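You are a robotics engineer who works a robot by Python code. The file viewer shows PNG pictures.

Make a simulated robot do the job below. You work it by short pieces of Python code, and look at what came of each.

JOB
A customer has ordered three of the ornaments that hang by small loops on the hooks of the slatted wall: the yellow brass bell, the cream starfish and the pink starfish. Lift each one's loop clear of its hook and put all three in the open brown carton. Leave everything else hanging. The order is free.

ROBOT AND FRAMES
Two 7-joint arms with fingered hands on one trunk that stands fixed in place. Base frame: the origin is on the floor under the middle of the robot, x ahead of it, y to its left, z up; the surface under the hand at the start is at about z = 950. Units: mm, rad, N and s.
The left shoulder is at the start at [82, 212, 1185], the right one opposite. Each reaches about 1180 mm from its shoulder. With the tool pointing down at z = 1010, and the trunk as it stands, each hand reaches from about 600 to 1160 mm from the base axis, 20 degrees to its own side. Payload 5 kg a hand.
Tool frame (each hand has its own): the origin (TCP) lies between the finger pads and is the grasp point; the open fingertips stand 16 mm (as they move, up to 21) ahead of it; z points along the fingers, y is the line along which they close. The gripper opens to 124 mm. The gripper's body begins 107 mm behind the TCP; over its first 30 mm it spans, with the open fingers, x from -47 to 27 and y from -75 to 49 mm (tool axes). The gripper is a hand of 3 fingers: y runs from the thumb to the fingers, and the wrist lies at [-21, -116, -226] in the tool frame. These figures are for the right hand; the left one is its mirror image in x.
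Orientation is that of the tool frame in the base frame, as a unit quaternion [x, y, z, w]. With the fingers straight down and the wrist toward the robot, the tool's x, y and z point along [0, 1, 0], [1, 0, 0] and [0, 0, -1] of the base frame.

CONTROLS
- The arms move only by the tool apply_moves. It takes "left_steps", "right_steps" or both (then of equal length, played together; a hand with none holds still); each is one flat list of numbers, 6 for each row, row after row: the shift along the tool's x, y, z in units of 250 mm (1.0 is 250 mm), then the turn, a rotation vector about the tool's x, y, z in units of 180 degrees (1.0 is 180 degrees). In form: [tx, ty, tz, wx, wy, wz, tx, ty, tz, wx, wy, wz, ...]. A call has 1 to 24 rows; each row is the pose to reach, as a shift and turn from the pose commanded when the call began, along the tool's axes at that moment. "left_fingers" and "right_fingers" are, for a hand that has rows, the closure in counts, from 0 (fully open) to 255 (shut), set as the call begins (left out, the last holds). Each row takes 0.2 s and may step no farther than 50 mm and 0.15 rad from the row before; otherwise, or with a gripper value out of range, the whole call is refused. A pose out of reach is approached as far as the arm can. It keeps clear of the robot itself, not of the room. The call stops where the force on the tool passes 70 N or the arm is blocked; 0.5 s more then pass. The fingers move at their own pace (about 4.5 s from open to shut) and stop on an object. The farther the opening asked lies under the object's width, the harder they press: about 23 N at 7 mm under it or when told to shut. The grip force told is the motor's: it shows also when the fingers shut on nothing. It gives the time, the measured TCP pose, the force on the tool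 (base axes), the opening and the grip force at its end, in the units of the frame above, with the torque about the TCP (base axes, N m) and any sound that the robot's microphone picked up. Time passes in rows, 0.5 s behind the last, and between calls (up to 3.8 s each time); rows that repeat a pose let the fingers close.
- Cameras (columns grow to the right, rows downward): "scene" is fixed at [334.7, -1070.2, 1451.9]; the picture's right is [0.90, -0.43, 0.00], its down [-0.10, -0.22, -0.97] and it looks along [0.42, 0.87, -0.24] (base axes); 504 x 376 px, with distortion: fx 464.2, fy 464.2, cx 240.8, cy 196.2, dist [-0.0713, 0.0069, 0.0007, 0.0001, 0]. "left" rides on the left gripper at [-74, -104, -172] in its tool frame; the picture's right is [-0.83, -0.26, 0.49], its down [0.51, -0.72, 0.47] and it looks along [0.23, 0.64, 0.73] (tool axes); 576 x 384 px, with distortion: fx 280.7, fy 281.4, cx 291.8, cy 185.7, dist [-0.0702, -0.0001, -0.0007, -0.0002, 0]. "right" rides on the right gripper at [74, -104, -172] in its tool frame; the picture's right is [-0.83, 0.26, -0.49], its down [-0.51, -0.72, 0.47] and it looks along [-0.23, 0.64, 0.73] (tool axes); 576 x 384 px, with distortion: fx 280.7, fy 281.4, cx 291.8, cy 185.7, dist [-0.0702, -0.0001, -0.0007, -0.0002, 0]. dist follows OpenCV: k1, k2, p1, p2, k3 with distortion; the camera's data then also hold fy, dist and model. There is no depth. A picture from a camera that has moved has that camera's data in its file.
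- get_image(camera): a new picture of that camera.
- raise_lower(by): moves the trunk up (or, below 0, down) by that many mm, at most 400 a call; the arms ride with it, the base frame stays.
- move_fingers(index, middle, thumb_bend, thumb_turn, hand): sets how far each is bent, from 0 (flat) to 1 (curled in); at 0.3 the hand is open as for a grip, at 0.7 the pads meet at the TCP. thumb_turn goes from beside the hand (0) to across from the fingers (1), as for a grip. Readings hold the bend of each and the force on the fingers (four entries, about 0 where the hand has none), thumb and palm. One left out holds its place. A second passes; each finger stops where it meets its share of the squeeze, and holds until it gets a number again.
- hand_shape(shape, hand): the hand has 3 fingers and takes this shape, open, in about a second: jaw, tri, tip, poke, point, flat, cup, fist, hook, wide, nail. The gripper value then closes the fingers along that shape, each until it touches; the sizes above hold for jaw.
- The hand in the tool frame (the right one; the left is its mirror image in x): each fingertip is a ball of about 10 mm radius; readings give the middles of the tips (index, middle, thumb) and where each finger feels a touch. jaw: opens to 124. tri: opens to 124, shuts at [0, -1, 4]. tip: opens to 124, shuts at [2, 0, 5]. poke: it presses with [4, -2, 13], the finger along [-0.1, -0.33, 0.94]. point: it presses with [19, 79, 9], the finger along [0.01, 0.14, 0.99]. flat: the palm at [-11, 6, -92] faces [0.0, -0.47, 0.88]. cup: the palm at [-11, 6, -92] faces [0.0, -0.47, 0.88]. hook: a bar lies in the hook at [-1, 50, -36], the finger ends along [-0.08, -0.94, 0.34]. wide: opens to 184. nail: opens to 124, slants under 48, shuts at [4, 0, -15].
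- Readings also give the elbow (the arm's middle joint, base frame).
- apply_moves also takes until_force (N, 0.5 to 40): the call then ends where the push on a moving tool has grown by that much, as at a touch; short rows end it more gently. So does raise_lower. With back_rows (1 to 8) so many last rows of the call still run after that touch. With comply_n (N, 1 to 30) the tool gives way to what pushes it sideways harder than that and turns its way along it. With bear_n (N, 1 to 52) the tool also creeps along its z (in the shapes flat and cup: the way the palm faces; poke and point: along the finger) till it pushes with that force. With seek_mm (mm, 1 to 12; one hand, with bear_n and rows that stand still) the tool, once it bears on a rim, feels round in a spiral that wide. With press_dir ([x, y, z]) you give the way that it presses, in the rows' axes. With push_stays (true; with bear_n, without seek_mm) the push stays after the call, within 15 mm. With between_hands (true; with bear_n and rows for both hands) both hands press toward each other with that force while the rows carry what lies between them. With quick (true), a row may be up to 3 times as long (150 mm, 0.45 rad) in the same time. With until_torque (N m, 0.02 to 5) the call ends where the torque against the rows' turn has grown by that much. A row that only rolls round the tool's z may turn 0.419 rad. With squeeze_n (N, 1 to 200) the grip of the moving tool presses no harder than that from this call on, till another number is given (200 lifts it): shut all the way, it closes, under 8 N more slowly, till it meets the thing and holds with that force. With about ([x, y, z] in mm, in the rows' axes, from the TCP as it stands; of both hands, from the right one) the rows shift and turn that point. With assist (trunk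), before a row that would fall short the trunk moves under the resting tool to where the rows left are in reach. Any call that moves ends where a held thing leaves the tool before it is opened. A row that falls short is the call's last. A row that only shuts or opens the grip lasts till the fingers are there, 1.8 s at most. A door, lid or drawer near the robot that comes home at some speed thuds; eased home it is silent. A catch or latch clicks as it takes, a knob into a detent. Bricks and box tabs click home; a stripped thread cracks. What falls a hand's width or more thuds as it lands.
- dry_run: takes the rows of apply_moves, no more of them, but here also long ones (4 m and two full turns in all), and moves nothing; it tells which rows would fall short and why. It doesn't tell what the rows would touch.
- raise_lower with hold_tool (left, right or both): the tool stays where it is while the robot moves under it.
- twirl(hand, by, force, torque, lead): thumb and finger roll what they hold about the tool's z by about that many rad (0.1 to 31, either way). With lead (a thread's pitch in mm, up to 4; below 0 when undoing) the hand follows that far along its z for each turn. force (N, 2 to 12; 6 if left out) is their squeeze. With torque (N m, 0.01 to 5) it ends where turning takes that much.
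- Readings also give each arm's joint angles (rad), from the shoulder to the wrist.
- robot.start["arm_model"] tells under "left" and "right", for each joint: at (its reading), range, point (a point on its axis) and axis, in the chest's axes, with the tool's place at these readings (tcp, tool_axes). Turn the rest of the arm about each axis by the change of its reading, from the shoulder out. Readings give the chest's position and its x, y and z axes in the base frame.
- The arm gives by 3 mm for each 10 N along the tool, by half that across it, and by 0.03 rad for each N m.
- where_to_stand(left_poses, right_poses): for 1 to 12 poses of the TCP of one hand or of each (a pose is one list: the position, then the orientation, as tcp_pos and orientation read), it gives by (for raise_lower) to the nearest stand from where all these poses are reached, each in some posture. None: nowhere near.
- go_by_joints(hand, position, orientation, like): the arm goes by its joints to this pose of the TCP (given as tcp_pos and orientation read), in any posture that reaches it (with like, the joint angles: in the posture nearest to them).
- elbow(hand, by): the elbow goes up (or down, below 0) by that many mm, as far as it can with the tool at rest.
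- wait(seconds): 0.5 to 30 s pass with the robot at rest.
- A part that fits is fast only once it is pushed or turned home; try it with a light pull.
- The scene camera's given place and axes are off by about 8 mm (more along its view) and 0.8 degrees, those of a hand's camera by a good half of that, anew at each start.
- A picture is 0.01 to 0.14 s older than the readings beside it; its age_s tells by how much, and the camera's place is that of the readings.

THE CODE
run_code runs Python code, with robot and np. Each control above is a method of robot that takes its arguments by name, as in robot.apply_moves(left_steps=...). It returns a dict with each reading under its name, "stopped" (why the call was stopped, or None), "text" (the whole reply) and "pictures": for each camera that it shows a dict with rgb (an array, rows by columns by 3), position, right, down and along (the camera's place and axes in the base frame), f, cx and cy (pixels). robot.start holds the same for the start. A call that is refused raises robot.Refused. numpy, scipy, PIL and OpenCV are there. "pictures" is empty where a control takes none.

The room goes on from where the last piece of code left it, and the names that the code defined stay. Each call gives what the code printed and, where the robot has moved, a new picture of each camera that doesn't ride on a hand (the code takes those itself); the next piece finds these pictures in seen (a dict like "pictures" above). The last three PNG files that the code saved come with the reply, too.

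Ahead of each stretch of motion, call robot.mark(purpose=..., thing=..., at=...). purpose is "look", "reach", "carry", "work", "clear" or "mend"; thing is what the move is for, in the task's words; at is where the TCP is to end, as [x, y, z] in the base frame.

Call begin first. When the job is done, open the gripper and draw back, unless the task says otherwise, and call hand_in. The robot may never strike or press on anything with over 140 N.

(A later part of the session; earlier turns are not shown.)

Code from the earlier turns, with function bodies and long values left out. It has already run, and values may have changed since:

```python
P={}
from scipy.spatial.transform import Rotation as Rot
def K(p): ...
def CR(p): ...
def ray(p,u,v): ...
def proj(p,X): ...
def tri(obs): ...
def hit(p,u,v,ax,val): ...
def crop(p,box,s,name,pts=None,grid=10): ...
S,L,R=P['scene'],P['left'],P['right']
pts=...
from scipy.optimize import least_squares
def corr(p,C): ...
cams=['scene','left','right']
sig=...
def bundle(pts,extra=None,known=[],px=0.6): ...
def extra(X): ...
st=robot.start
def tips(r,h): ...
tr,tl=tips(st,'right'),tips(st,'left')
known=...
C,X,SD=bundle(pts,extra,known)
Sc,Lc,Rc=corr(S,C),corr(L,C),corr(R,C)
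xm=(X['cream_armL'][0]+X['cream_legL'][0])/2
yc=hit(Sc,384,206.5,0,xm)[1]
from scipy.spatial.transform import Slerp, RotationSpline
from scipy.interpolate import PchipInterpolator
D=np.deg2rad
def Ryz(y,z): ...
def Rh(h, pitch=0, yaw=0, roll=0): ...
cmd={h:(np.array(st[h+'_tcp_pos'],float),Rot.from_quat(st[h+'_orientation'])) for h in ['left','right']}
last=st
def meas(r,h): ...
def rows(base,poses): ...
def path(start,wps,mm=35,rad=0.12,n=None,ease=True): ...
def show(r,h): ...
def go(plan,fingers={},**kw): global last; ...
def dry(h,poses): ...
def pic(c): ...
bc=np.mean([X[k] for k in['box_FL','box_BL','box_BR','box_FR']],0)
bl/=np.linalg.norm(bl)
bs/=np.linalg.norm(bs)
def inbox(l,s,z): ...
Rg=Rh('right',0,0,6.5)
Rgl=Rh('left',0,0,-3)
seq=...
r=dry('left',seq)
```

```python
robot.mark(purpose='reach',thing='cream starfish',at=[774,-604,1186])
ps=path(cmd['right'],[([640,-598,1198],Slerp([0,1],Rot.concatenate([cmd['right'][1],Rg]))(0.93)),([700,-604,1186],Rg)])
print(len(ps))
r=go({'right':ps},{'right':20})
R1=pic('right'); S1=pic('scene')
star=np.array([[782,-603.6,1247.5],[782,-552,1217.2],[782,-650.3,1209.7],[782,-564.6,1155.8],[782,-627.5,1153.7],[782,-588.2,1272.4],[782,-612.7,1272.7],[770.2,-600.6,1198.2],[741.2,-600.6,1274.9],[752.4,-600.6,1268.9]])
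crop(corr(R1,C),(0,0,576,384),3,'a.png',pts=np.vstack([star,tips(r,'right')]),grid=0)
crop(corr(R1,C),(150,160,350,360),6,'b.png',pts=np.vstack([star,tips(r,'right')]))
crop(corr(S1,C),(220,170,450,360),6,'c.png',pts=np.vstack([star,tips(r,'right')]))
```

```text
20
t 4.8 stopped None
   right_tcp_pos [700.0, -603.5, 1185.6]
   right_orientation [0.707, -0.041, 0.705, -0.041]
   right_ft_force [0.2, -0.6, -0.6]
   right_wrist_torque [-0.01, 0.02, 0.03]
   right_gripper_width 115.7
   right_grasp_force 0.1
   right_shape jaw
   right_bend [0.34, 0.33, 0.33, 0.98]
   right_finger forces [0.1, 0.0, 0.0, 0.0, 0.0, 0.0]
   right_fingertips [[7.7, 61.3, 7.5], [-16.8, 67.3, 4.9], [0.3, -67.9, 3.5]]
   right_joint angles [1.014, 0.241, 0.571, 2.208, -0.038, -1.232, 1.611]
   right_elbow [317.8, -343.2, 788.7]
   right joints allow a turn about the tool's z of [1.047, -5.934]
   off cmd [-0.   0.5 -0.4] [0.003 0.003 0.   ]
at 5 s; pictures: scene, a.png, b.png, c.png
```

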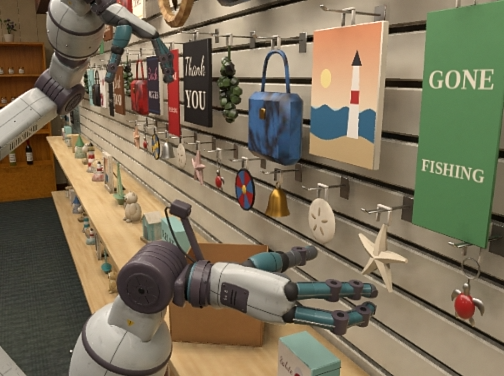

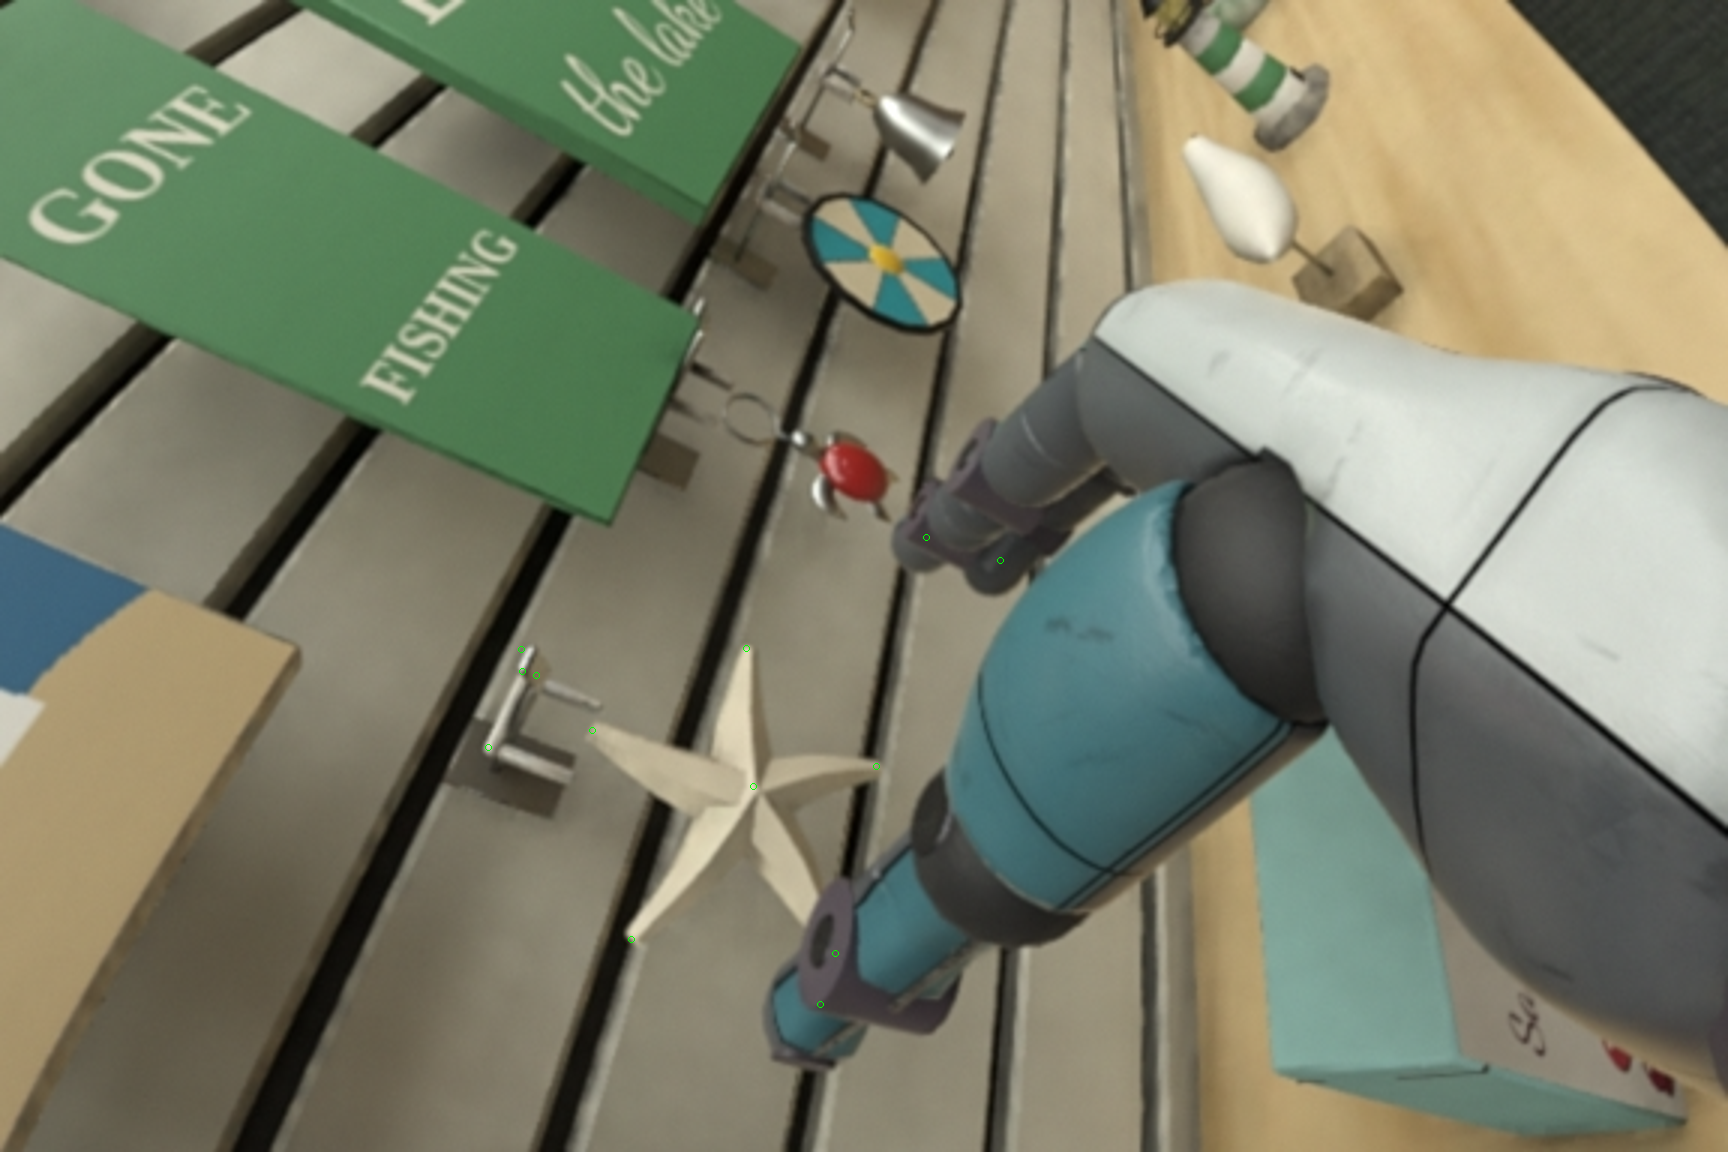

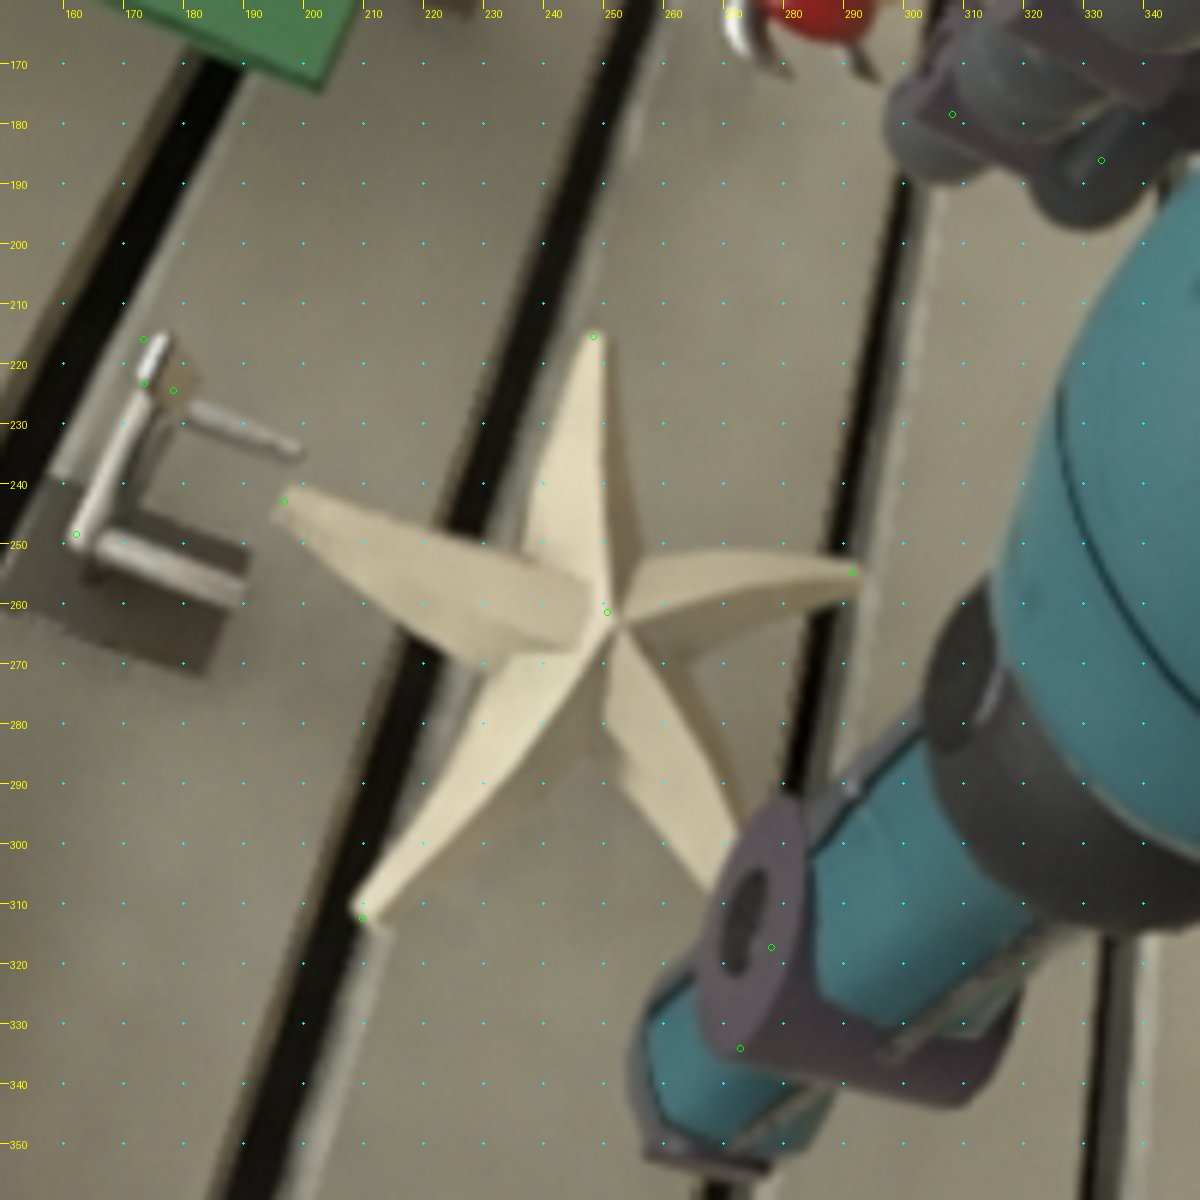

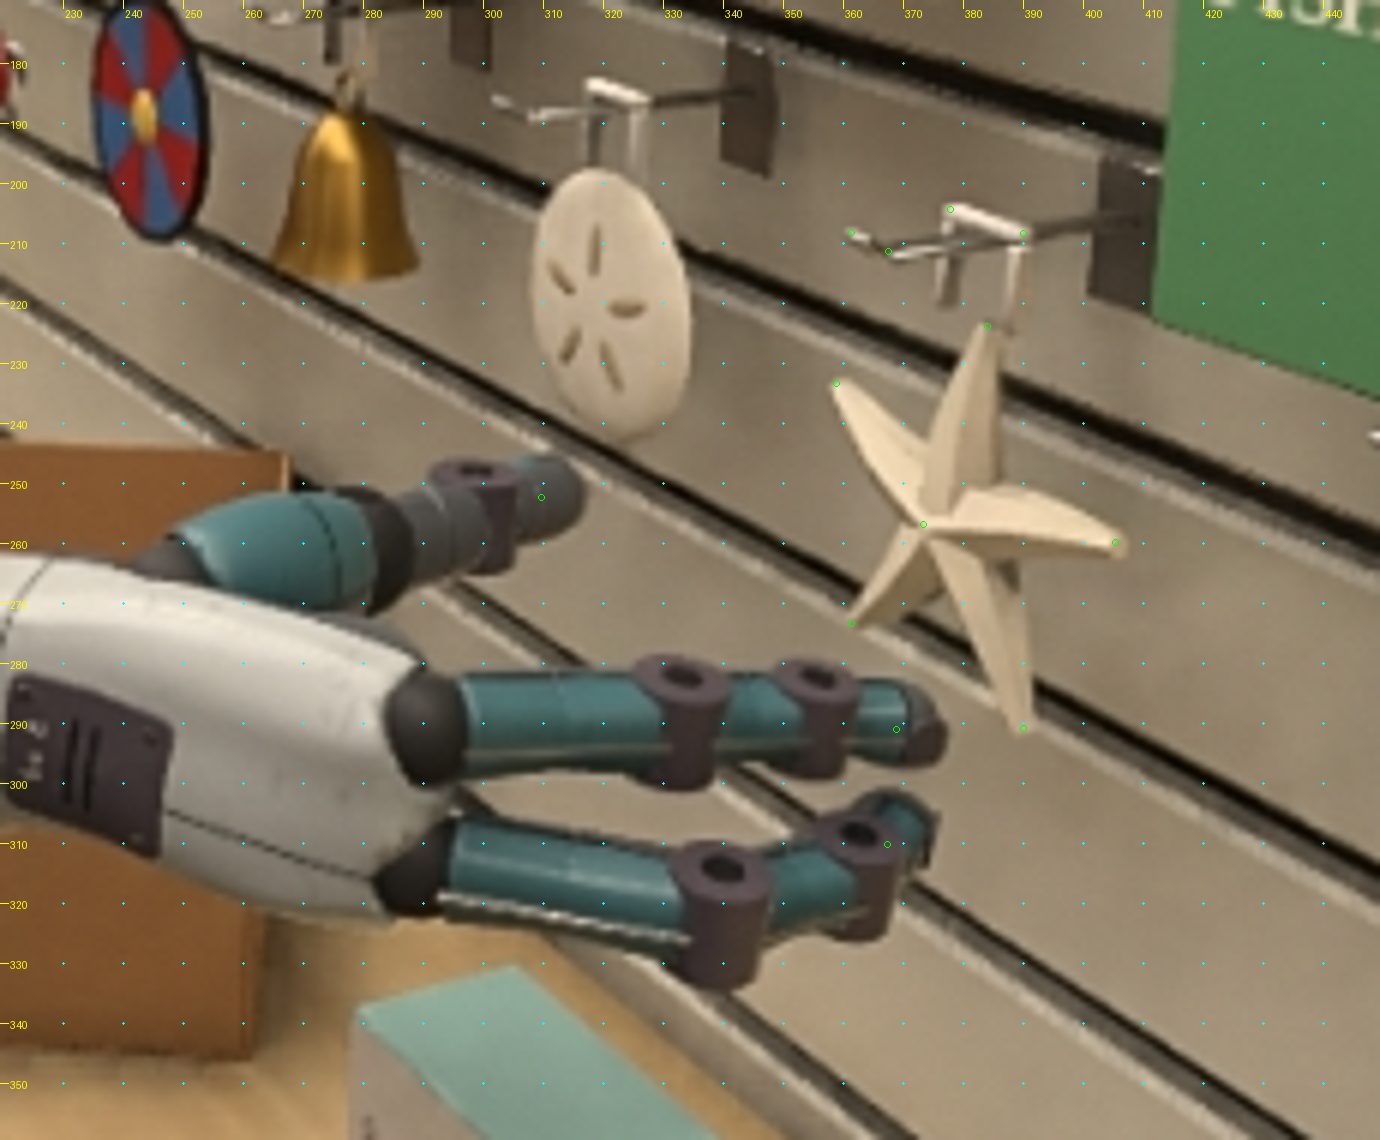

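```python
print('edge',hit(Sc,155,333,2,950),hit(Sc,170,359,2,950),hit(Rc,0,229,2,950),hit(Lc,345,383,2,950),hit(Lc,575,277,2,950))
AM=st['arm_model']
def fk(h,q,r=None):
    r=r or last; m=AM[h]; Rm=np.eye(3);t=np.zeros(3);P_=[];A_=[]
    for i in range(7):
        p=np.array(m['point'][i]);a=np.array(m['axis'][i]);a=a/np.linalg.norm(a)
        P_.append(Rm@p+t);A_.append(Rm@a)
        Ri=Rot.from_rotvec(a*(q[i]-m['at'][i])).as_matrix()
        t=Rm@(p-Ri@p)+t;Rm=Rm@Ri
    Cx=np.array(r['chest axes']).T;c=np.array(r['chest position'])
    return c+Cx@(Rm@np.array(m['tcp'])+t),Rot.from_matrix(Cx@Rm@np.array(m['tool_axes']).T),c+np.array(P_)@Cx.T,np.array(A_)@Cx.T
def ik(h,q,pose):
    q=np.array(q,float)
    for it in range(30):
        p,Rm,P_,A_=fk(h,q)
        e=np.concatenate([(pose[0]-p)/1000,(pose[1]*Rm.inv()).as_rotvec()*.3])
        if np.linalg.norm(e)<1e-5:break
        J=np.vstack([np.cross(A_,(p-P_)/1000).T,A_.T*.3])
        q+=J.T@np.linalg.solve(J@J.T+1e-5*np.eye(6),e)
    return q
def sim(h,ps,every=1):
    q=last[h+'_joint angles']
    for i,pose in enumerate(ps):
        q=ik(h,q,pose); P_=fk(h,q)[2]
        seg=P_[3]+np.linspace(0,1,40)[:,None]*(P_[5]-P_[3])
        d=np.hypot(np.maximum(530-seg[:,0],0),np.maximum(np.maximum(seg[:,2]-950,920-seg[:,2]),0)).min()
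        if i%every==0 or i==len(ps)-1: print(i,pose[0].round(0),q.round(2),'elb',P_[3].round(0),'wr',P_[5].round(0),'shelf',round(d))
p,Rm,P_,A_=fk('right',last['right_joint angles']);print(p,Rm.as_quat(),P_, last['chest position'])
sim('right',path(cmd['right'],[([774,-604,1186],Rg)],mm=15))
```

```text
edge [ 531.824 -257.102  950.   ] [ 532.224 -356.151  950.   ] [ 531.006 -205.307  950.   ] [529.744 230.539 950.   ] [ 531.878 -258.363  950.   ]
[ 700.235 -603.25  1186.263] [ 0.707 -0.042  0.705 -0.042] [[  81.961 -127.398 1185.406]
 [  81.969 -211.098 1185.406]
 [ 145.521 -245.291 1061.333]
 [ 318.572 -344.09   789.719]
 [ 387.237 -401.736  904.734]
 [ 474.689 -485.833 1179.444]
 [ 518.627 -518.675 1175.404]] [64.8, 0.6, 1195.7]
0 [ 706. -604. 1186.] [ 1.02  0.24  0.57  2.19 -0.04 -1.22  1.61] elb [ 320. -344.  790.] wr [ 480. -487. 1178.] shelf 133
1 [ 717. -604. 1186.] [ 1.03  0.24  0.55  2.17 -0.06 -1.2   1.62] elb [ 326. -342.  793.] wr [ 492. -487. 1178.] shelf 126
2 [ 730. -604. 1186.] [ 1.05  0.24  0.54  2.14 -0.07 -1.19  1.62] elb [ 332. -340.  797.] wr [ 505. -487. 1178.] shelf 117
3 [ 744. -604. 1186.] [ 1.06  0.23  0.52  2.11 -0.09 -1.17  1.63] elb [ 339. -339.  801.] wr [ 518. -487. 1178.] shelf 109
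4 [ 757. -604. 1186.] [ 1.08  0.23  0.51  2.08 -0.11 -1.15  1.63] elb [ 345. -337.  805.] wr [ 531. -487. 1178.] shelf 101
5 [ 768. -604. 1186.] [ 1.09  0.23  0.5   2.06 -0.12 -1.14  1.64] elb [ 351. -336.  808.] wr [ 543. -487. 1178.] shelf 94
6 [ 774. -604. 1186.] [ 1.1   0.23  0.49  2.04 -0.13 -1.13  1.64] elb [ 354. -335.  810.] wr [ 549. -487. 1178.] shelf 90
at 5 s; pictures: none, as the robot has not moved
```

```python
def ik_elb(h,q,pose,z):
    q=ik(h,q,pose)
    for it in range(400):
        p,Rm,P_,A_=fk(h,q)
        if abs(P_[3][2]-z)<2:break
        J=np.vstack([np.cross(A_,(p-P_)/1000).T,A_.T*.3]); nv=np.linalg.svd(J)[2][-1]
        dz=(fk(h,q+nv*.01)[2][3][2]-P_[3][2])
        q=ik(h,q+nv*.01*np.clip((z-P_[3][2])/dz,-3,3),pose)
    return q
def sim(h,ps,every=1,q=None):
    q=last[h+'_joint angles'] if q is None else q
    for i,pose in enumerate(ps):
        q=ik(h,q,pose); P_=fk(h,q)[2]
        seg=P_[5]+np.linspace(0,1.45,40)[:,None]*(P_[4]-P_[5])
        d=np.hypot(np.maximum(530-seg[:,0],0),np.maximum(np.maximum(seg[:,2]-950,920-seg[:,2]),0)).min()
        rel=seg-bc; db=np.sqrt(np.maximum(abs(rel@bl)-118,0)**2+np.maximum(abs(rel@bs)-88,0)**2+np.maximum(seg[:,2]-1069,0)**2).min()
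        if i%every==0 or i==len(ps)-1: print(i,pose[0].round(0),q.round(2),'elb',P_[3].round(0),'wr',P_[5].round(0),'shelf',round(d),'box',round(db))
    return q
seq=[([774,-604,1186],Rg),([700,-604,1200],Rg),([640,-420,1170],Rh('right',50,30)),(inbox(-55,0,1120),Rh('right',90,59)),(inbox(-55,0,975),Rh('right',90,59)),(inbox(-55,0,1120),Rh('right',90,59)),([690,-300,1207],Rh('right',10,0)),([774,-300,1207],Rh('right',10,0))]
for z in [950,1050]:
    q=ik_elb('right',last['right_joint angles'],cmd['right'],z); print(z,q)
    sim('right',path(cmd['right'],seq),3,q)
crop(corr(S1,C),(0,0,200,170),6,'a.png',pts=fk('left',last['left_joint angles'])[2][2:],grid=0)
crop(corr(S1,C),(0,200,240,376),6,'b.png',pts=fk('right',last['right_joint angles'])[2][3:],grid=0)
```

```text
950 [ 1.547 -0.284  1.054  2.207 -0.066 -1.179  0.746]
0 [ 716. -604. 1186.] [ 1.55 -0.29  1.05  2.17 -0.08 -1.15  0.75] elb [ 488. -105.  953.] wr [ 490. -487. 1178.] shelf 9 box 46
3 [ 734. -604. 1194.] [ 1.58 -0.29  1.04  2.13 -0.11 -1.12  0.76] elb [ 493. -104.  963.] wr [ 509. -487. 1186.] shelf 8 box 34
6 [ 666. -566. 1195.] [ 1.55 -0.24  0.98  2.31 -0.15 -1.48  0.65] elb [ 493. -127.  953.] wr [ 431. -473. 1222.] shelf 6 box 69
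9 [ 649. -504. 1186.] [ 1.55 -0.17  0.82  2.36 -0.29 -1.82  0.49] elb [ 497. -154.  952.] wr [ 417. -448. 1273.] shelf 6 box 70
12 [ 641. -439. 1174.] [ 1.54 -0.12  0.64  2.34 -0.42 -2.09  0.34] elb [ 498. -177.  949.] wr [ 433. -413. 1319.] shelf 6 box 64
15 [ 643. -380. 1161.] [ 1.51 -0.07  0.45  2.29 -0.48 -2.26  0.18] elb [ 494. -192.  941.] wr [ 470. -366. 1348.] shelf 2 box 60
18 [ 652. -327. 1148.] [ 1.48 -0.03  0.24  2.21 -0.52 -2.36  0.04] elb [ 489. -206.  931.] wr [ 517. -303. 1362.] shelf 6 box 57
21 [ 660. -291. 1093.] [ 1.37 -0.02  0.11  2.19 -0.51 -2.34 -0.03] elb [ 458. -204.  888.] wr [ 549. -250. 1319.] shelf 28 box 68
24 [ 660. -291.  989.] [ 1.14 -0.07  0.14  2.23 -0.47 -2.15  0.03] elb [ 380. -182.  811.] wr [ 549. -250. 1214.] shelf 64 box 76
27 [ 660. -291. 1065.] [ 1.3  -0.04  0.12  2.2  -0.5  -2.29 -0.01] elb [ 439. -197.  865.] wr [ 549. -250. 1291.] shelf 40 box 73
30 [ 660. -292. 1150.] [ 1.47 -0.04  0.13  2.2  -0.54 -2.35  0.03] elb [ 486. -197.  927.] wr [ 528. -255. 1364.] shelf 8 box 67
33 [ 663. -294. 1172.] [ 1.44 -0.13  0.2   2.31 -0.57 -2.19  0.23] elb [ 477. -155.  919.] wr [ 484. -259. 1350.] shelf 18 box 98
36 [ 666. -296. 1185.] [ 1.37 -0.24  0.23  2.42 -0.59 -1.97  0.47] elb [ 450. -107.  896.] wr [ 453. -249. 1316.] shelf 45 box 137
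39 [ 671. -297. 1196.] [ 1.26 -0.34  0.21  2.48 -0.64 -1.69  0.75] elb [406. -57. 867.] wr [ 440. -226. 1275.] shelf 88 box 174
42 [ 680. -299. 1205.] [ 1.13 -0.45  0.17  2.47 -0.75 -1.37  1.1 ] elb [353.  -9. 845.] wr [ 450. -194. 1236.] shelf 123 box 192
45 [ 758. -300. 1207.] [ 1.17 -0.45  0.2   2.27 -0.8  -1.19  1.31] elb [365.  -8. 855.] wr [ 533. -184. 1225.] shelf 89 box 142
46 [ 774. -300. 1207.] [ 1.18 -0.45  0.2   2.23 -0.81 -1.18  1.33] elb [370. -11. 858.] wr [ 548. -184. 1225.] shelf 81 box 133
1050 [ 1.788 -0.382  1.282  2.207 -0.065 -1.162  0.458]
0 [ 716. -604. 1186.] [ 1.79 -0.39  1.28  2.17 -0.07 -1.13  0.46] elb [ 518.  -63. 1052.] wr [ 490. -487. 1178.] shelf 99 box 57
3 [ 734. -604. 1194.] [ 1.81 -0.39  1.27  2.13 -0.1  -1.09  0.47] elb [ 521.  -62. 1060.] wr [ 509. -487. 1186.] shelf 107 box 59
6 [ 666. -566. 1195.] [ 1.8  -0.36  1.2   2.31 -0.22 -1.42  0.37] elb [ 523.  -72. 1058.] wr [ 431. -473. 1222.] shelf 109 box 87
9 [ 649. -504. 1186.] [ 1.79 -0.35  1.04  2.36 -0.44 -1.71  0.2 ] elb [ 524.  -77. 1056.] wr [ 417. -448. 1273.] shelf 111 box 96
12 [ 641. -439. 1174.] [ 1.75 -0.35  0.86  2.34 -0.66 -1.92  0.02] elb [ 520.  -74. 1046.] wr [ 433. -413. 1319.] shelf 105 box 102
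15 [ 643. -380. 1161.] [ 1.69 -0.36  0.68  2.29 -0.81 -2.04 -0.16] elb [ 510.  -64. 1026.] wr [ 470. -366. 1348.] shelf 84 box 110
18 [ 652. -327. 1148.] [ 1.61 -0.37  0.49  2.21 -0.92 -2.09 -0.33] elb [494. -52. 998.] wr [ 517. -303. 1362.] shelf 55 box 119
21 [ 660. -291. 1093.] [ 1.46 -0.41  0.37  2.19 -0.94 -2.05 -0.42] elb [456. -32. 944.] wr [ 549. -250. 1319.] shelf 37 box 126
24 [ 660. -291.  989.] [ 1.25 -0.47  0.41  2.23 -0.82 -1.88 -0.36] elb [390.  -8. 879.] wr [ 549. -250. 1214.] shelf 72 box 105
27 [ 660. -291. 1065.] [ 1.41 -0.43  0.38  2.2  -0.91 -2.01 -0.4 ] elb [439. -25. 925.] wr [ 549. -250. 1291.] shelf 48 box 123
30 [ 660. -292. 1150.] [ 1.57 -0.41  0.39  2.2  -0.95 -2.07 -0.35] elb [479. -32. 984.] wr [ 528. -255. 1364.] shelf 44 box 136
33 [ 663. -294. 1172.] [ 1.57 -0.49  0.44  2.31 -0.87 -1.93 -0.11] elb [466.  -0. 990.] wr [ 484. -259. 1350.] shelf 57 box 165
36 [ 666. -296. 1185.] [ 1.51 -0.58  0.46  2.42 -0.79 -1.72  0.15] elb [436.  40. 980.] wr [ 453. -249. 1316.] shelf 71 box 196
39 [ 671. -297. 1196.] [ 1.4  -0.7   0.45  2.48 -0.73 -1.44  0.45] elb [388.  85. 964.] wr [ 440. -226. 1275.] shelf 108 box 219
42 [ 680. -299. 1205.] [ 1.27 -0.82  0.43  2.47 -0.74 -1.08  0.77] elb [331. 130. 958.] wr [ 450. -194. 1236.] shelf 159 box 216
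45 [ 758. -300. 1207.] [ 1.32 -0.8   0.5   2.27 -0.79 -0.9   0.99] elb [347. 121. 963.] wr [ 533. -184. 1225.] shelf 134 box 167
46 [ 774. -300. 1207.] [ 1.34 -0.79  0.51  2.23 -0.8  -0.89  1.01] elb [354. 117. 964.] wr [ 548. -184. 1225.] shelf 127 box 159
at 5 s; pictures: a.png, b.png
```

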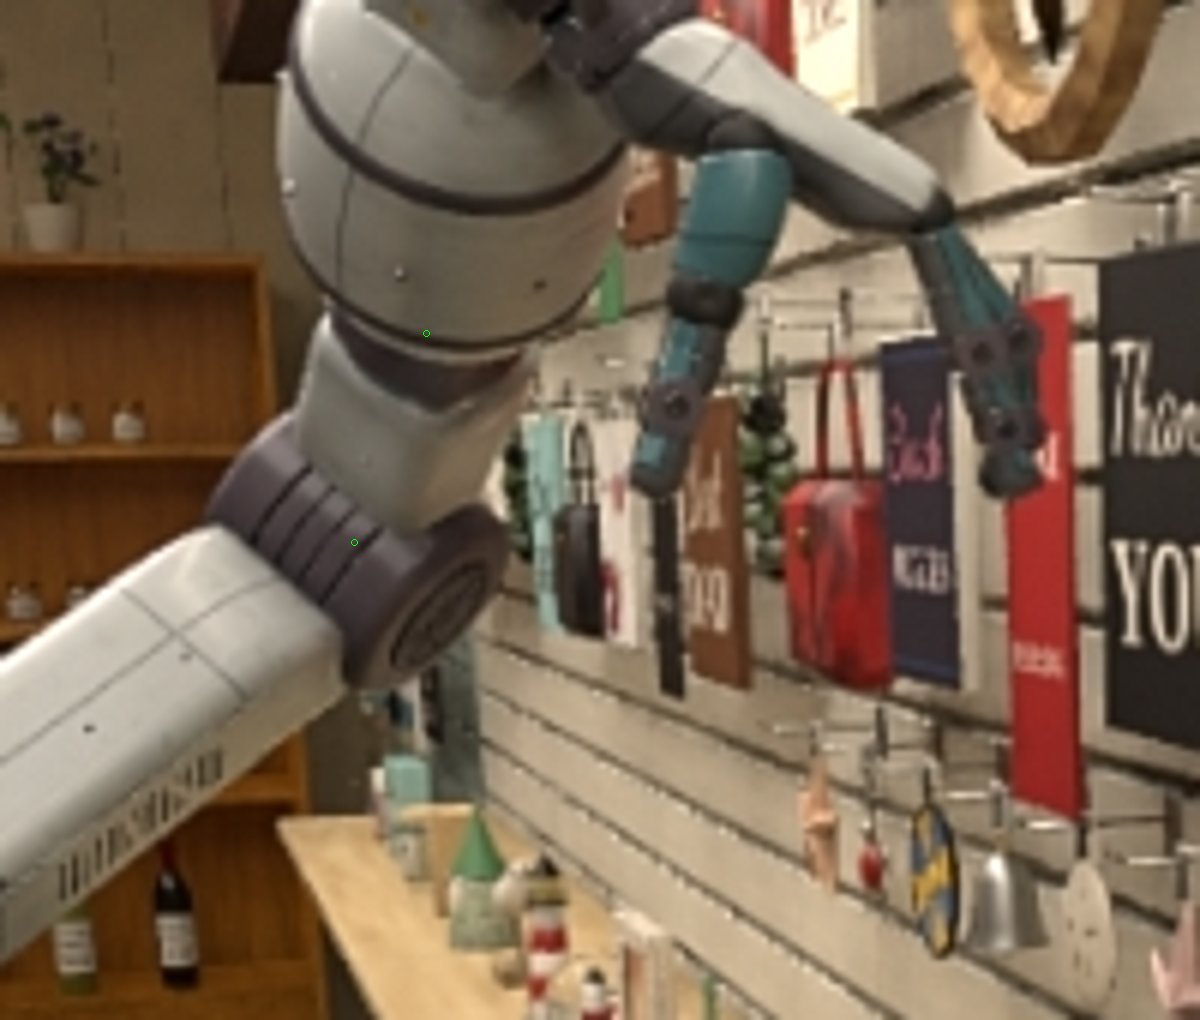

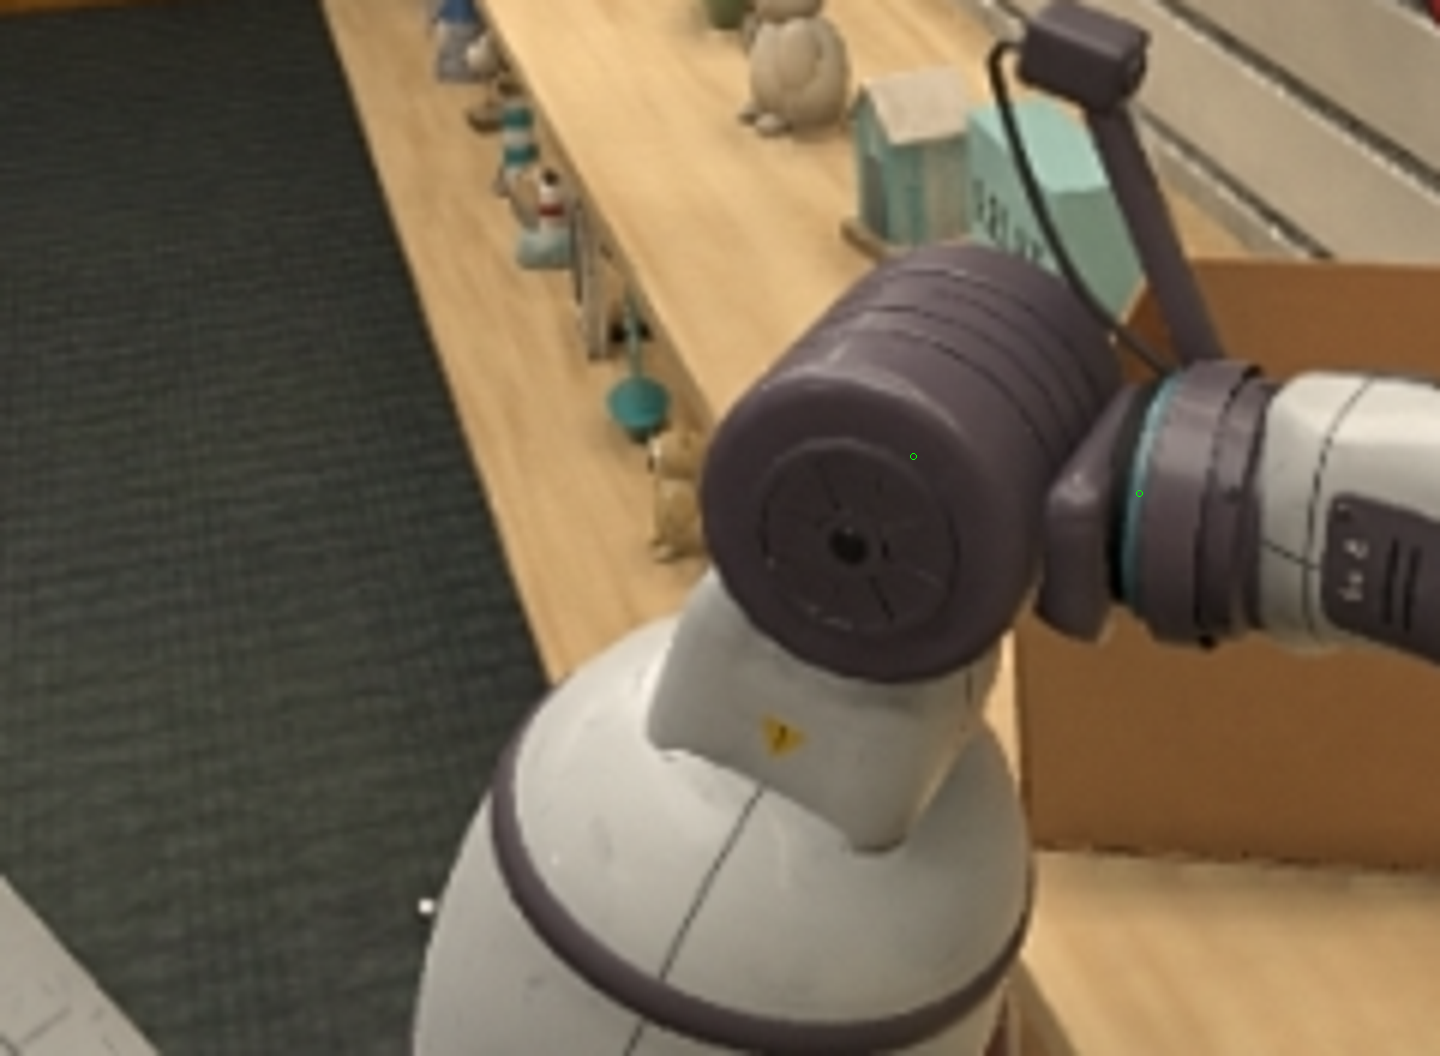

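```python
keep=last
fake=dict(last); fake['chest position']=list(np.array(last['chest position'])+[0,0,175]); last=fake
seq=[([774,-604,1186],Rg),([700,-604,1200],Rg),([660,-420,1180],Rh('right',40,30)),(inbox(-55,0,1130),Rh('right',75,50)),(inbox(-55,0,975),Rh('right',90,59)),(inbox(-55,0,1110),Rh('right',75,50)),([690,-300,1207],Rh('right',10,0)),([774,-300,1207],Rh('right',10,0))]
sim('right',[cmd['right']]+path(cmd['right'],seq),3)
seq=[([690,150,1190],Rgl),([774,150,1186],Rgl),([700,150,1200],Rgl),([650,0,1190],Rh('left',40,-20)),(inbox(50,0,1120),Rh('left',75,-50)),(inbox(50,0,975),Rh('left',90,-50))]
sim('left',[cmd['left']]+path(cmd['left'],seq),3)
last=keep
```

```text
0 [ 700. -604. 1186.] [ 0.74  0.08  0.63  2.12 -0.02 -0.83  1.63] elb [ 204. -272.  900.] wr [ 475. -487. 1178.] shelf 188 box 199
3 [ 768. -604. 1187.] [ 0.86  0.08  0.58  1.98 -0.11 -0.78  1.63] elb [ 259. -268.  918.] wr [ 543. -487. 1179.] shelf 145 box 153
6 [ 682. -583. 1198.] [ 0.7   0.14  0.61  2.2   0.05 -0.96  1.58] elb [ 184. -300.  900.] wr [ 449. -480. 1205.] shelf 217 box 223
9 [ 667. -510. 1192.] [ 0.63  0.31  0.53  2.32  0.22 -1.25  1.47] elb [ 152. -373.  914.] wr [ 425. -457. 1252.] shelf 259 box 255
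12 [ 660. -436. 1183.] [ 0.67  0.46  0.4   2.37  0.35 -1.52  1.38] elb [ 169. -436.  946.] wr [ 435. -423. 1300.] shelf 271 box 261
15 [ 660. -359. 1168.] [ 0.81  0.58  0.15  2.37  0.39 -1.78  1.31] elb [ 221. -478.  987.] wr [ 468. -361. 1335.] shelf 252 box 239
18 [ 660. -295. 1140.] [ 0.99  0.63 -0.15  2.32  0.39 -1.98  1.22] elb [ 284. -487. 1024.] wr [ 512. -285. 1347.] shelf 217 box 199
21 [ 660. -291. 1048.] [ 0.94  0.68 -0.31  2.23  0.32 -1.91  1.11] elb [ 262. -502. 1024.] wr [ 540. -261. 1270.] shelf 213 box 155
24 [ 660. -291. 1006.] [ 0.9   0.69 -0.36  2.2   0.29 -1.84  1.09] elb [ 246. -505. 1018.] wr [ 546. -257. 1231.] shelf 204 box 130
27 [ 660. -291. 1109.] [ 0.97  0.64 -0.2   2.29  0.37 -1.96  1.2 ] elb [ 275. -493. 1023.] wr [ 521. -277. 1322.] shelf 219 box 187
30 [ 661. -292. 1150.] [ 0.89  0.59 -0.12  2.41  0.2  -1.87  1.4 ] elb [ 251. -474.  996.] wr [ 474. -272. 1321.] shelf 232 box 203
33 [ 665. -295. 1174.] [ 0.79  0.51 -0.12  2.47 -0.07 -1.73  1.61] elb [ 220. -442.  963.] wr [ 444. -252. 1294.] shelf 243 box 206
36 [ 670. -297. 1192.] [ 0.71  0.4  -0.16  2.48 -0.4  -1.58  1.85] elb [ 194. -392.  930.] wr [ 437. -221. 1258.] shelf 241 box 200
39 [ 694. -300. 1207.] [ 0.71  0.27 -0.22  2.38 -0.73 -1.44  2.12] elb [ 194. -331.  910.] wr [ 469. -184. 1225.] shelf 212 box 180
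42 [ 774. -300. 1207.] [ 0.84  0.25 -0.22  2.19 -0.71 -1.38  2.15] elb [ 252. -321.  925.] wr [ 548. -184. 1225.] shelf 162 box 125
0 [ 600.   52. 1450.] [ 2.41  0.65 -1.14  2.08 -1.72  1.88 -1.8 ] elb [ 460.  477. 1493.] wr [ 483.   73. 1675.] shelf 564 box 654
3 [ 600.   66. 1414.] [ 2.34  0.75 -1.15  2.26 -1.88  1.82 -1.53] elb [ 440.  516. 1460.] wr [ 446.  100. 1614.] shelf 532 box 623
6 [ 602.   83. 1373.] [ 2.24  0.84 -1.19  2.46 -2.17  1.81 -1.18] elb [ 422.  546. 1418.] wr [ 405.  118. 1530.] shelf 490 box 575
9 [ 606.   98. 1334.] [ 2.12  0.86 -1.3   2.59 -2.54  1.9  -0.83] elb [ 422.  551. 1372.] wr [ 377.  116. 1443.] shelf 438 box 523
12 [ 613.  113. 1296.] [ 1.97  0.81 -1.45  2.63 -2.96  2.07 -0.54] elb [ 435.  534. 1316.] wr [ 366.   98. 1356.] shelf 371 box 464
15 [ 625.  129. 1255.] [ 1.83  0.74 -1.58  2.55 -3.33  2.23 -0.28] elb [ 445.  508. 1257.] wr [ 378.   70. 1273.] shelf 302 box 396
18 [ 661.  147. 1204.] [ 1.69  0.67 -1.6   2.34 -3.55  2.29  0.  ] elb [ 445.  481. 1198.] wr [ 431.   38. 1192.] shelf 239 box 304
21 [ 761.  150. 1186.] [ 1.69  0.64 -1.54  2.09 -3.5   2.1   0.09] elb [ 453.  468. 1195.] wr [ 536.   33. 1171.] shelf 221 box 216
24 [ 686.  143. 1200.] [ 1.69  0.65 -1.57  2.28 -3.51  2.25  0.03] elb [ 449.  473. 1194.] wr [ 458.   30. 1192.] shelf 235 box 280
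27 [ 660.   81. 1196.] [ 1.7   0.57 -1.46  2.37 -3.21  2.28 -0.17] elb [ 472.  439. 1197.] wr [ 425.    3. 1258.] shelf 238 box 325
30 [ 650.    7. 1191.] [ 1.73  0.44 -1.34  2.32 -2.9   2.29 -0.36] elb [ 501.  383. 1201.] wr [ 433.  -40. 1315.] shelf 245 box 341
33 [ 670.  -88. 1175.] [ 1.79  0.29 -1.33  2.13 -2.7   2.18 -0.6 ] elb [ 530.  315. 1222.] wr [ 477. -109. 1340.] shelf 268 box 311
36 [ 706. -181. 1144.] [ 1.86  0.14 -1.36  1.84 -2.55  2.01 -0.88] elb [ 547.  244. 1247.] wr [ 546. -189. 1342.] shelf 291 box 270
39 [ 714. -201. 1055.] [ 1.82  0.05 -1.43  1.61 -2.46  1.97 -1.05] elb [ 543.  200. 1230.] wr [ 598. -237. 1279.] shelf 270 box 202
42 [ 714. -201.  975.] [ 1.77  0.   -1.51  1.48 -2.48  1.94 -1.09] elb [ 534.  177. 1202.] wr [ 612. -259. 1201.] shelf 240 box 130
at 5 s; pictures: none, as the robot has not moved
```

```python
r=robot.raise_lower(by=175,hold_tool='both'); last=r
print(r['text'])
for h in cmd:
    p,Rm=meas(r,h); print(h,(p-cmd[h][0]).round(1),(Rm*cmd[h][1].inv()).as_rotvec().round(3))
print(fk('right',r['right_joint angles'])[2])
dry('right',[([774,-604,1186],Rg)])
print(np.array([774,-604,1186])+Rg.apply(r['right_fingertips']))
```

```text
time_s: 8.1
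left_tcp_pos: [600.1, 53.0, 1447.3]
left_orientation: [0.707, 0.707, -0.001, 0.001]
left_ft_force: [-0.3, 0.4, 0.1]
left_wrist_torque: [0.0, 0.0, 0.02]
left_gripper_width: 123.9
left_grasp_force: 0.0
left_shape: jaw
left_bend: [0.3, 0.3, 0.3, 0.97]
left_finger forces: [0.1, 0.0, 0.1, 0.1, 0.1, 0.0]
left_fingertips: [[-9.5, 71.0, 3.6], [15.6, 70.6, 4.8], [-0.5, -72.2, 1.9]]
left_joint angles: [2.098, 0.658, -1.314, 1.948, -1.747, 1.726, -1.894]
left_elbow: [384.9, 477.5, 1520.8]
right_tcp_pos: [700.0, -602.7, 1183.5]
right_orientation: [0.707, -0.042, 0.705, -0.041]
right_ft_force: [0.0, -0.3, 0.3]
right_wrist_torque: [-0.03, -0.03, 0.01]
right_gripper_width: 115.7
right_grasp_force: 0.0
right_shape: jaw
right_bend: [0.34, 0.33, 0.33, 0.98]
right_finger forces: [0.1, 0.0, 0.1, 0.1, 0.0, 0.0]
right_fingertips: [[7.7, 61.3, 7.5], [-16.8, 67.3, 4.9], [0.3, -67.9, 3.5]]
right_joint angles: [0.496, 0.033, 0.613, 1.967, -0.086, -0.757, 1.564]
right_elbow: [197.8, -247.2, 929.1]
trunk travel left (down, up): [-554.0, 9.0]
chest position: [-5.7, -1.1, 1372.3]
chest axes: [[0.9866, 0.0, -0.163], [0.0, 1.0, 0.0], [0.163, 0.0, 0.9866]]
left [ 0.5  0.9 -2.9] [-0.003  0.003 -0.   ]
right [-0.   1.3 -2.5] [ 0.004  0.003 -0.001]
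[[  14.032 -129.1   1369.04 ]
 [  14.032 -212.8   1369.04 ]
 [  60.823 -217.482 1233.434]
 [ 197.534 -249.217  927.205]
 [ 301.17  -331.449  988.537]
 [ 475.85  -486.966 1176.889]
 [ 519.784 -519.804 1172.791]]
every row is in reach
right fingertips at the last pose, as now bent (base frame): [[782.0, -665.0, 1186.0], [780.0, -668.0, 1162.0], [778.0, -535.0, 1193.0]]
[[ 781.5   -665.778 1186.711]
 [ 778.9   -668.966 1161.689]
 [ 777.5   -536.57  1193.985]]
at 8 s; pictures: scene
```

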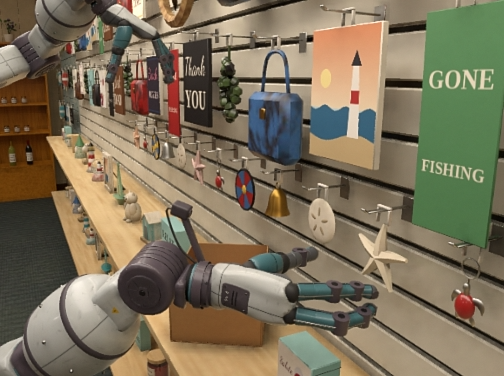

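```python
cmd['right']=(cmd['right'][0]+[0.5,0.7,-0.7],cmd['right'][1])
ps=path(cmd['right'],[([775,-604,1186.5],Rg)],mm=18)
r=go({'right':ps})
def hold(h,n): return [cmd[h]]*n
p,_=meas(r,'right')
if np.linalg.norm(p-[775,-604,1186.3])<3:
    r=go({'right':hold('right',2)},{'right':255},squeeze_n=8)
R2=pic('right'); S2=pic('scene')
crop(corr(R2,C),(170,110,400,340),5,'b.png',pts=np.vstack([star,tips(r,'right')]))
crop(corr(S2,C),(300,180,460,330),8,'c.png',pts=np.vstack([star,tips(r,'right')]))
print(tips(r,'right'))
```

```text
t 9.7 stopped None
   right_tcp_pos [776.1, -604.4, 1186.5]
   right_orientation [0.707, -0.042, 0.705, -0.04]
   right_ft_force [-0.2, 0.7, 0.1]
   right_wrist_torque [0.0, 0.01, 0.01]
   right_gripper_width 115.6
   right_grasp_force 0.0
   right_shape jaw
   right_bend [0.34, 0.33, 0.33, 0.98]
   right_finger forces [0.1, 0.0, 0.0, 0.0, 0.0, 0.1]
   right_fingertips [[7.7, 61.3, 7.5], [-16.8, 67.3, 4.9], [0.3, -67.9, 3.5]]
   right_joint angles [0.511, 0.232, 0.396, 1.785, -0.278, -0.737, 1.951]
   right_elbow [201.4, -333.0, 950.7]
   right joints allow a turn about the tool's z of [2.618, -5.585]
   off cmd [ 1.1 -0.4  0. ] [ 0.003  0.003 -0.003]
t 12.2 stopped None
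   right_tcp_pos [776.1, -604.1, 1186.6]
   right_orientation [0.707, -0.04, 0.705, -0.041]
   right_ft_force [-0.3, 1.2, -0.1]
   right_mean force [0.05, 0.01, -0.09]
   right_wrist_torque [-0.12, -0.02, 0.02]
   right_gripper_width 85.2
   right_grasp_force 7.7
   right_shape jaw
   right_bend [0.37, 0.46, 0.45, 0.99]
   right_finger forces [0.0, 4.0, 0.1, 0.0, 4.7, 0.0]
   right_fingertips [[9.2, 58.8, 7.5], [-15.1, 46.8, 5.0], [0.1, -47.8, 3.5]]
   right_touch [None, [-13.3, 38.4, 5.1], [3.2, -40.1, 4.4]]
   right_joint angles [0.511, 0.232, 0.396, 1.785, -0.276, -0.735, 1.948]
   right_elbow [201.4, -333.0, 950.7]
   right joints allow a turn about the tool's z of [2.618, -5.585]
   off cmd [ 1.1 -0.1  0.1] [0.001 0.003 0.002]
[[ 783.7   -663.554 1188.995]
 [ 781.115 -648.858 1166.234]
 [ 779.541 -556.62  1192.156]]
at 12 s; pictures: scene, b.png, c.png
```

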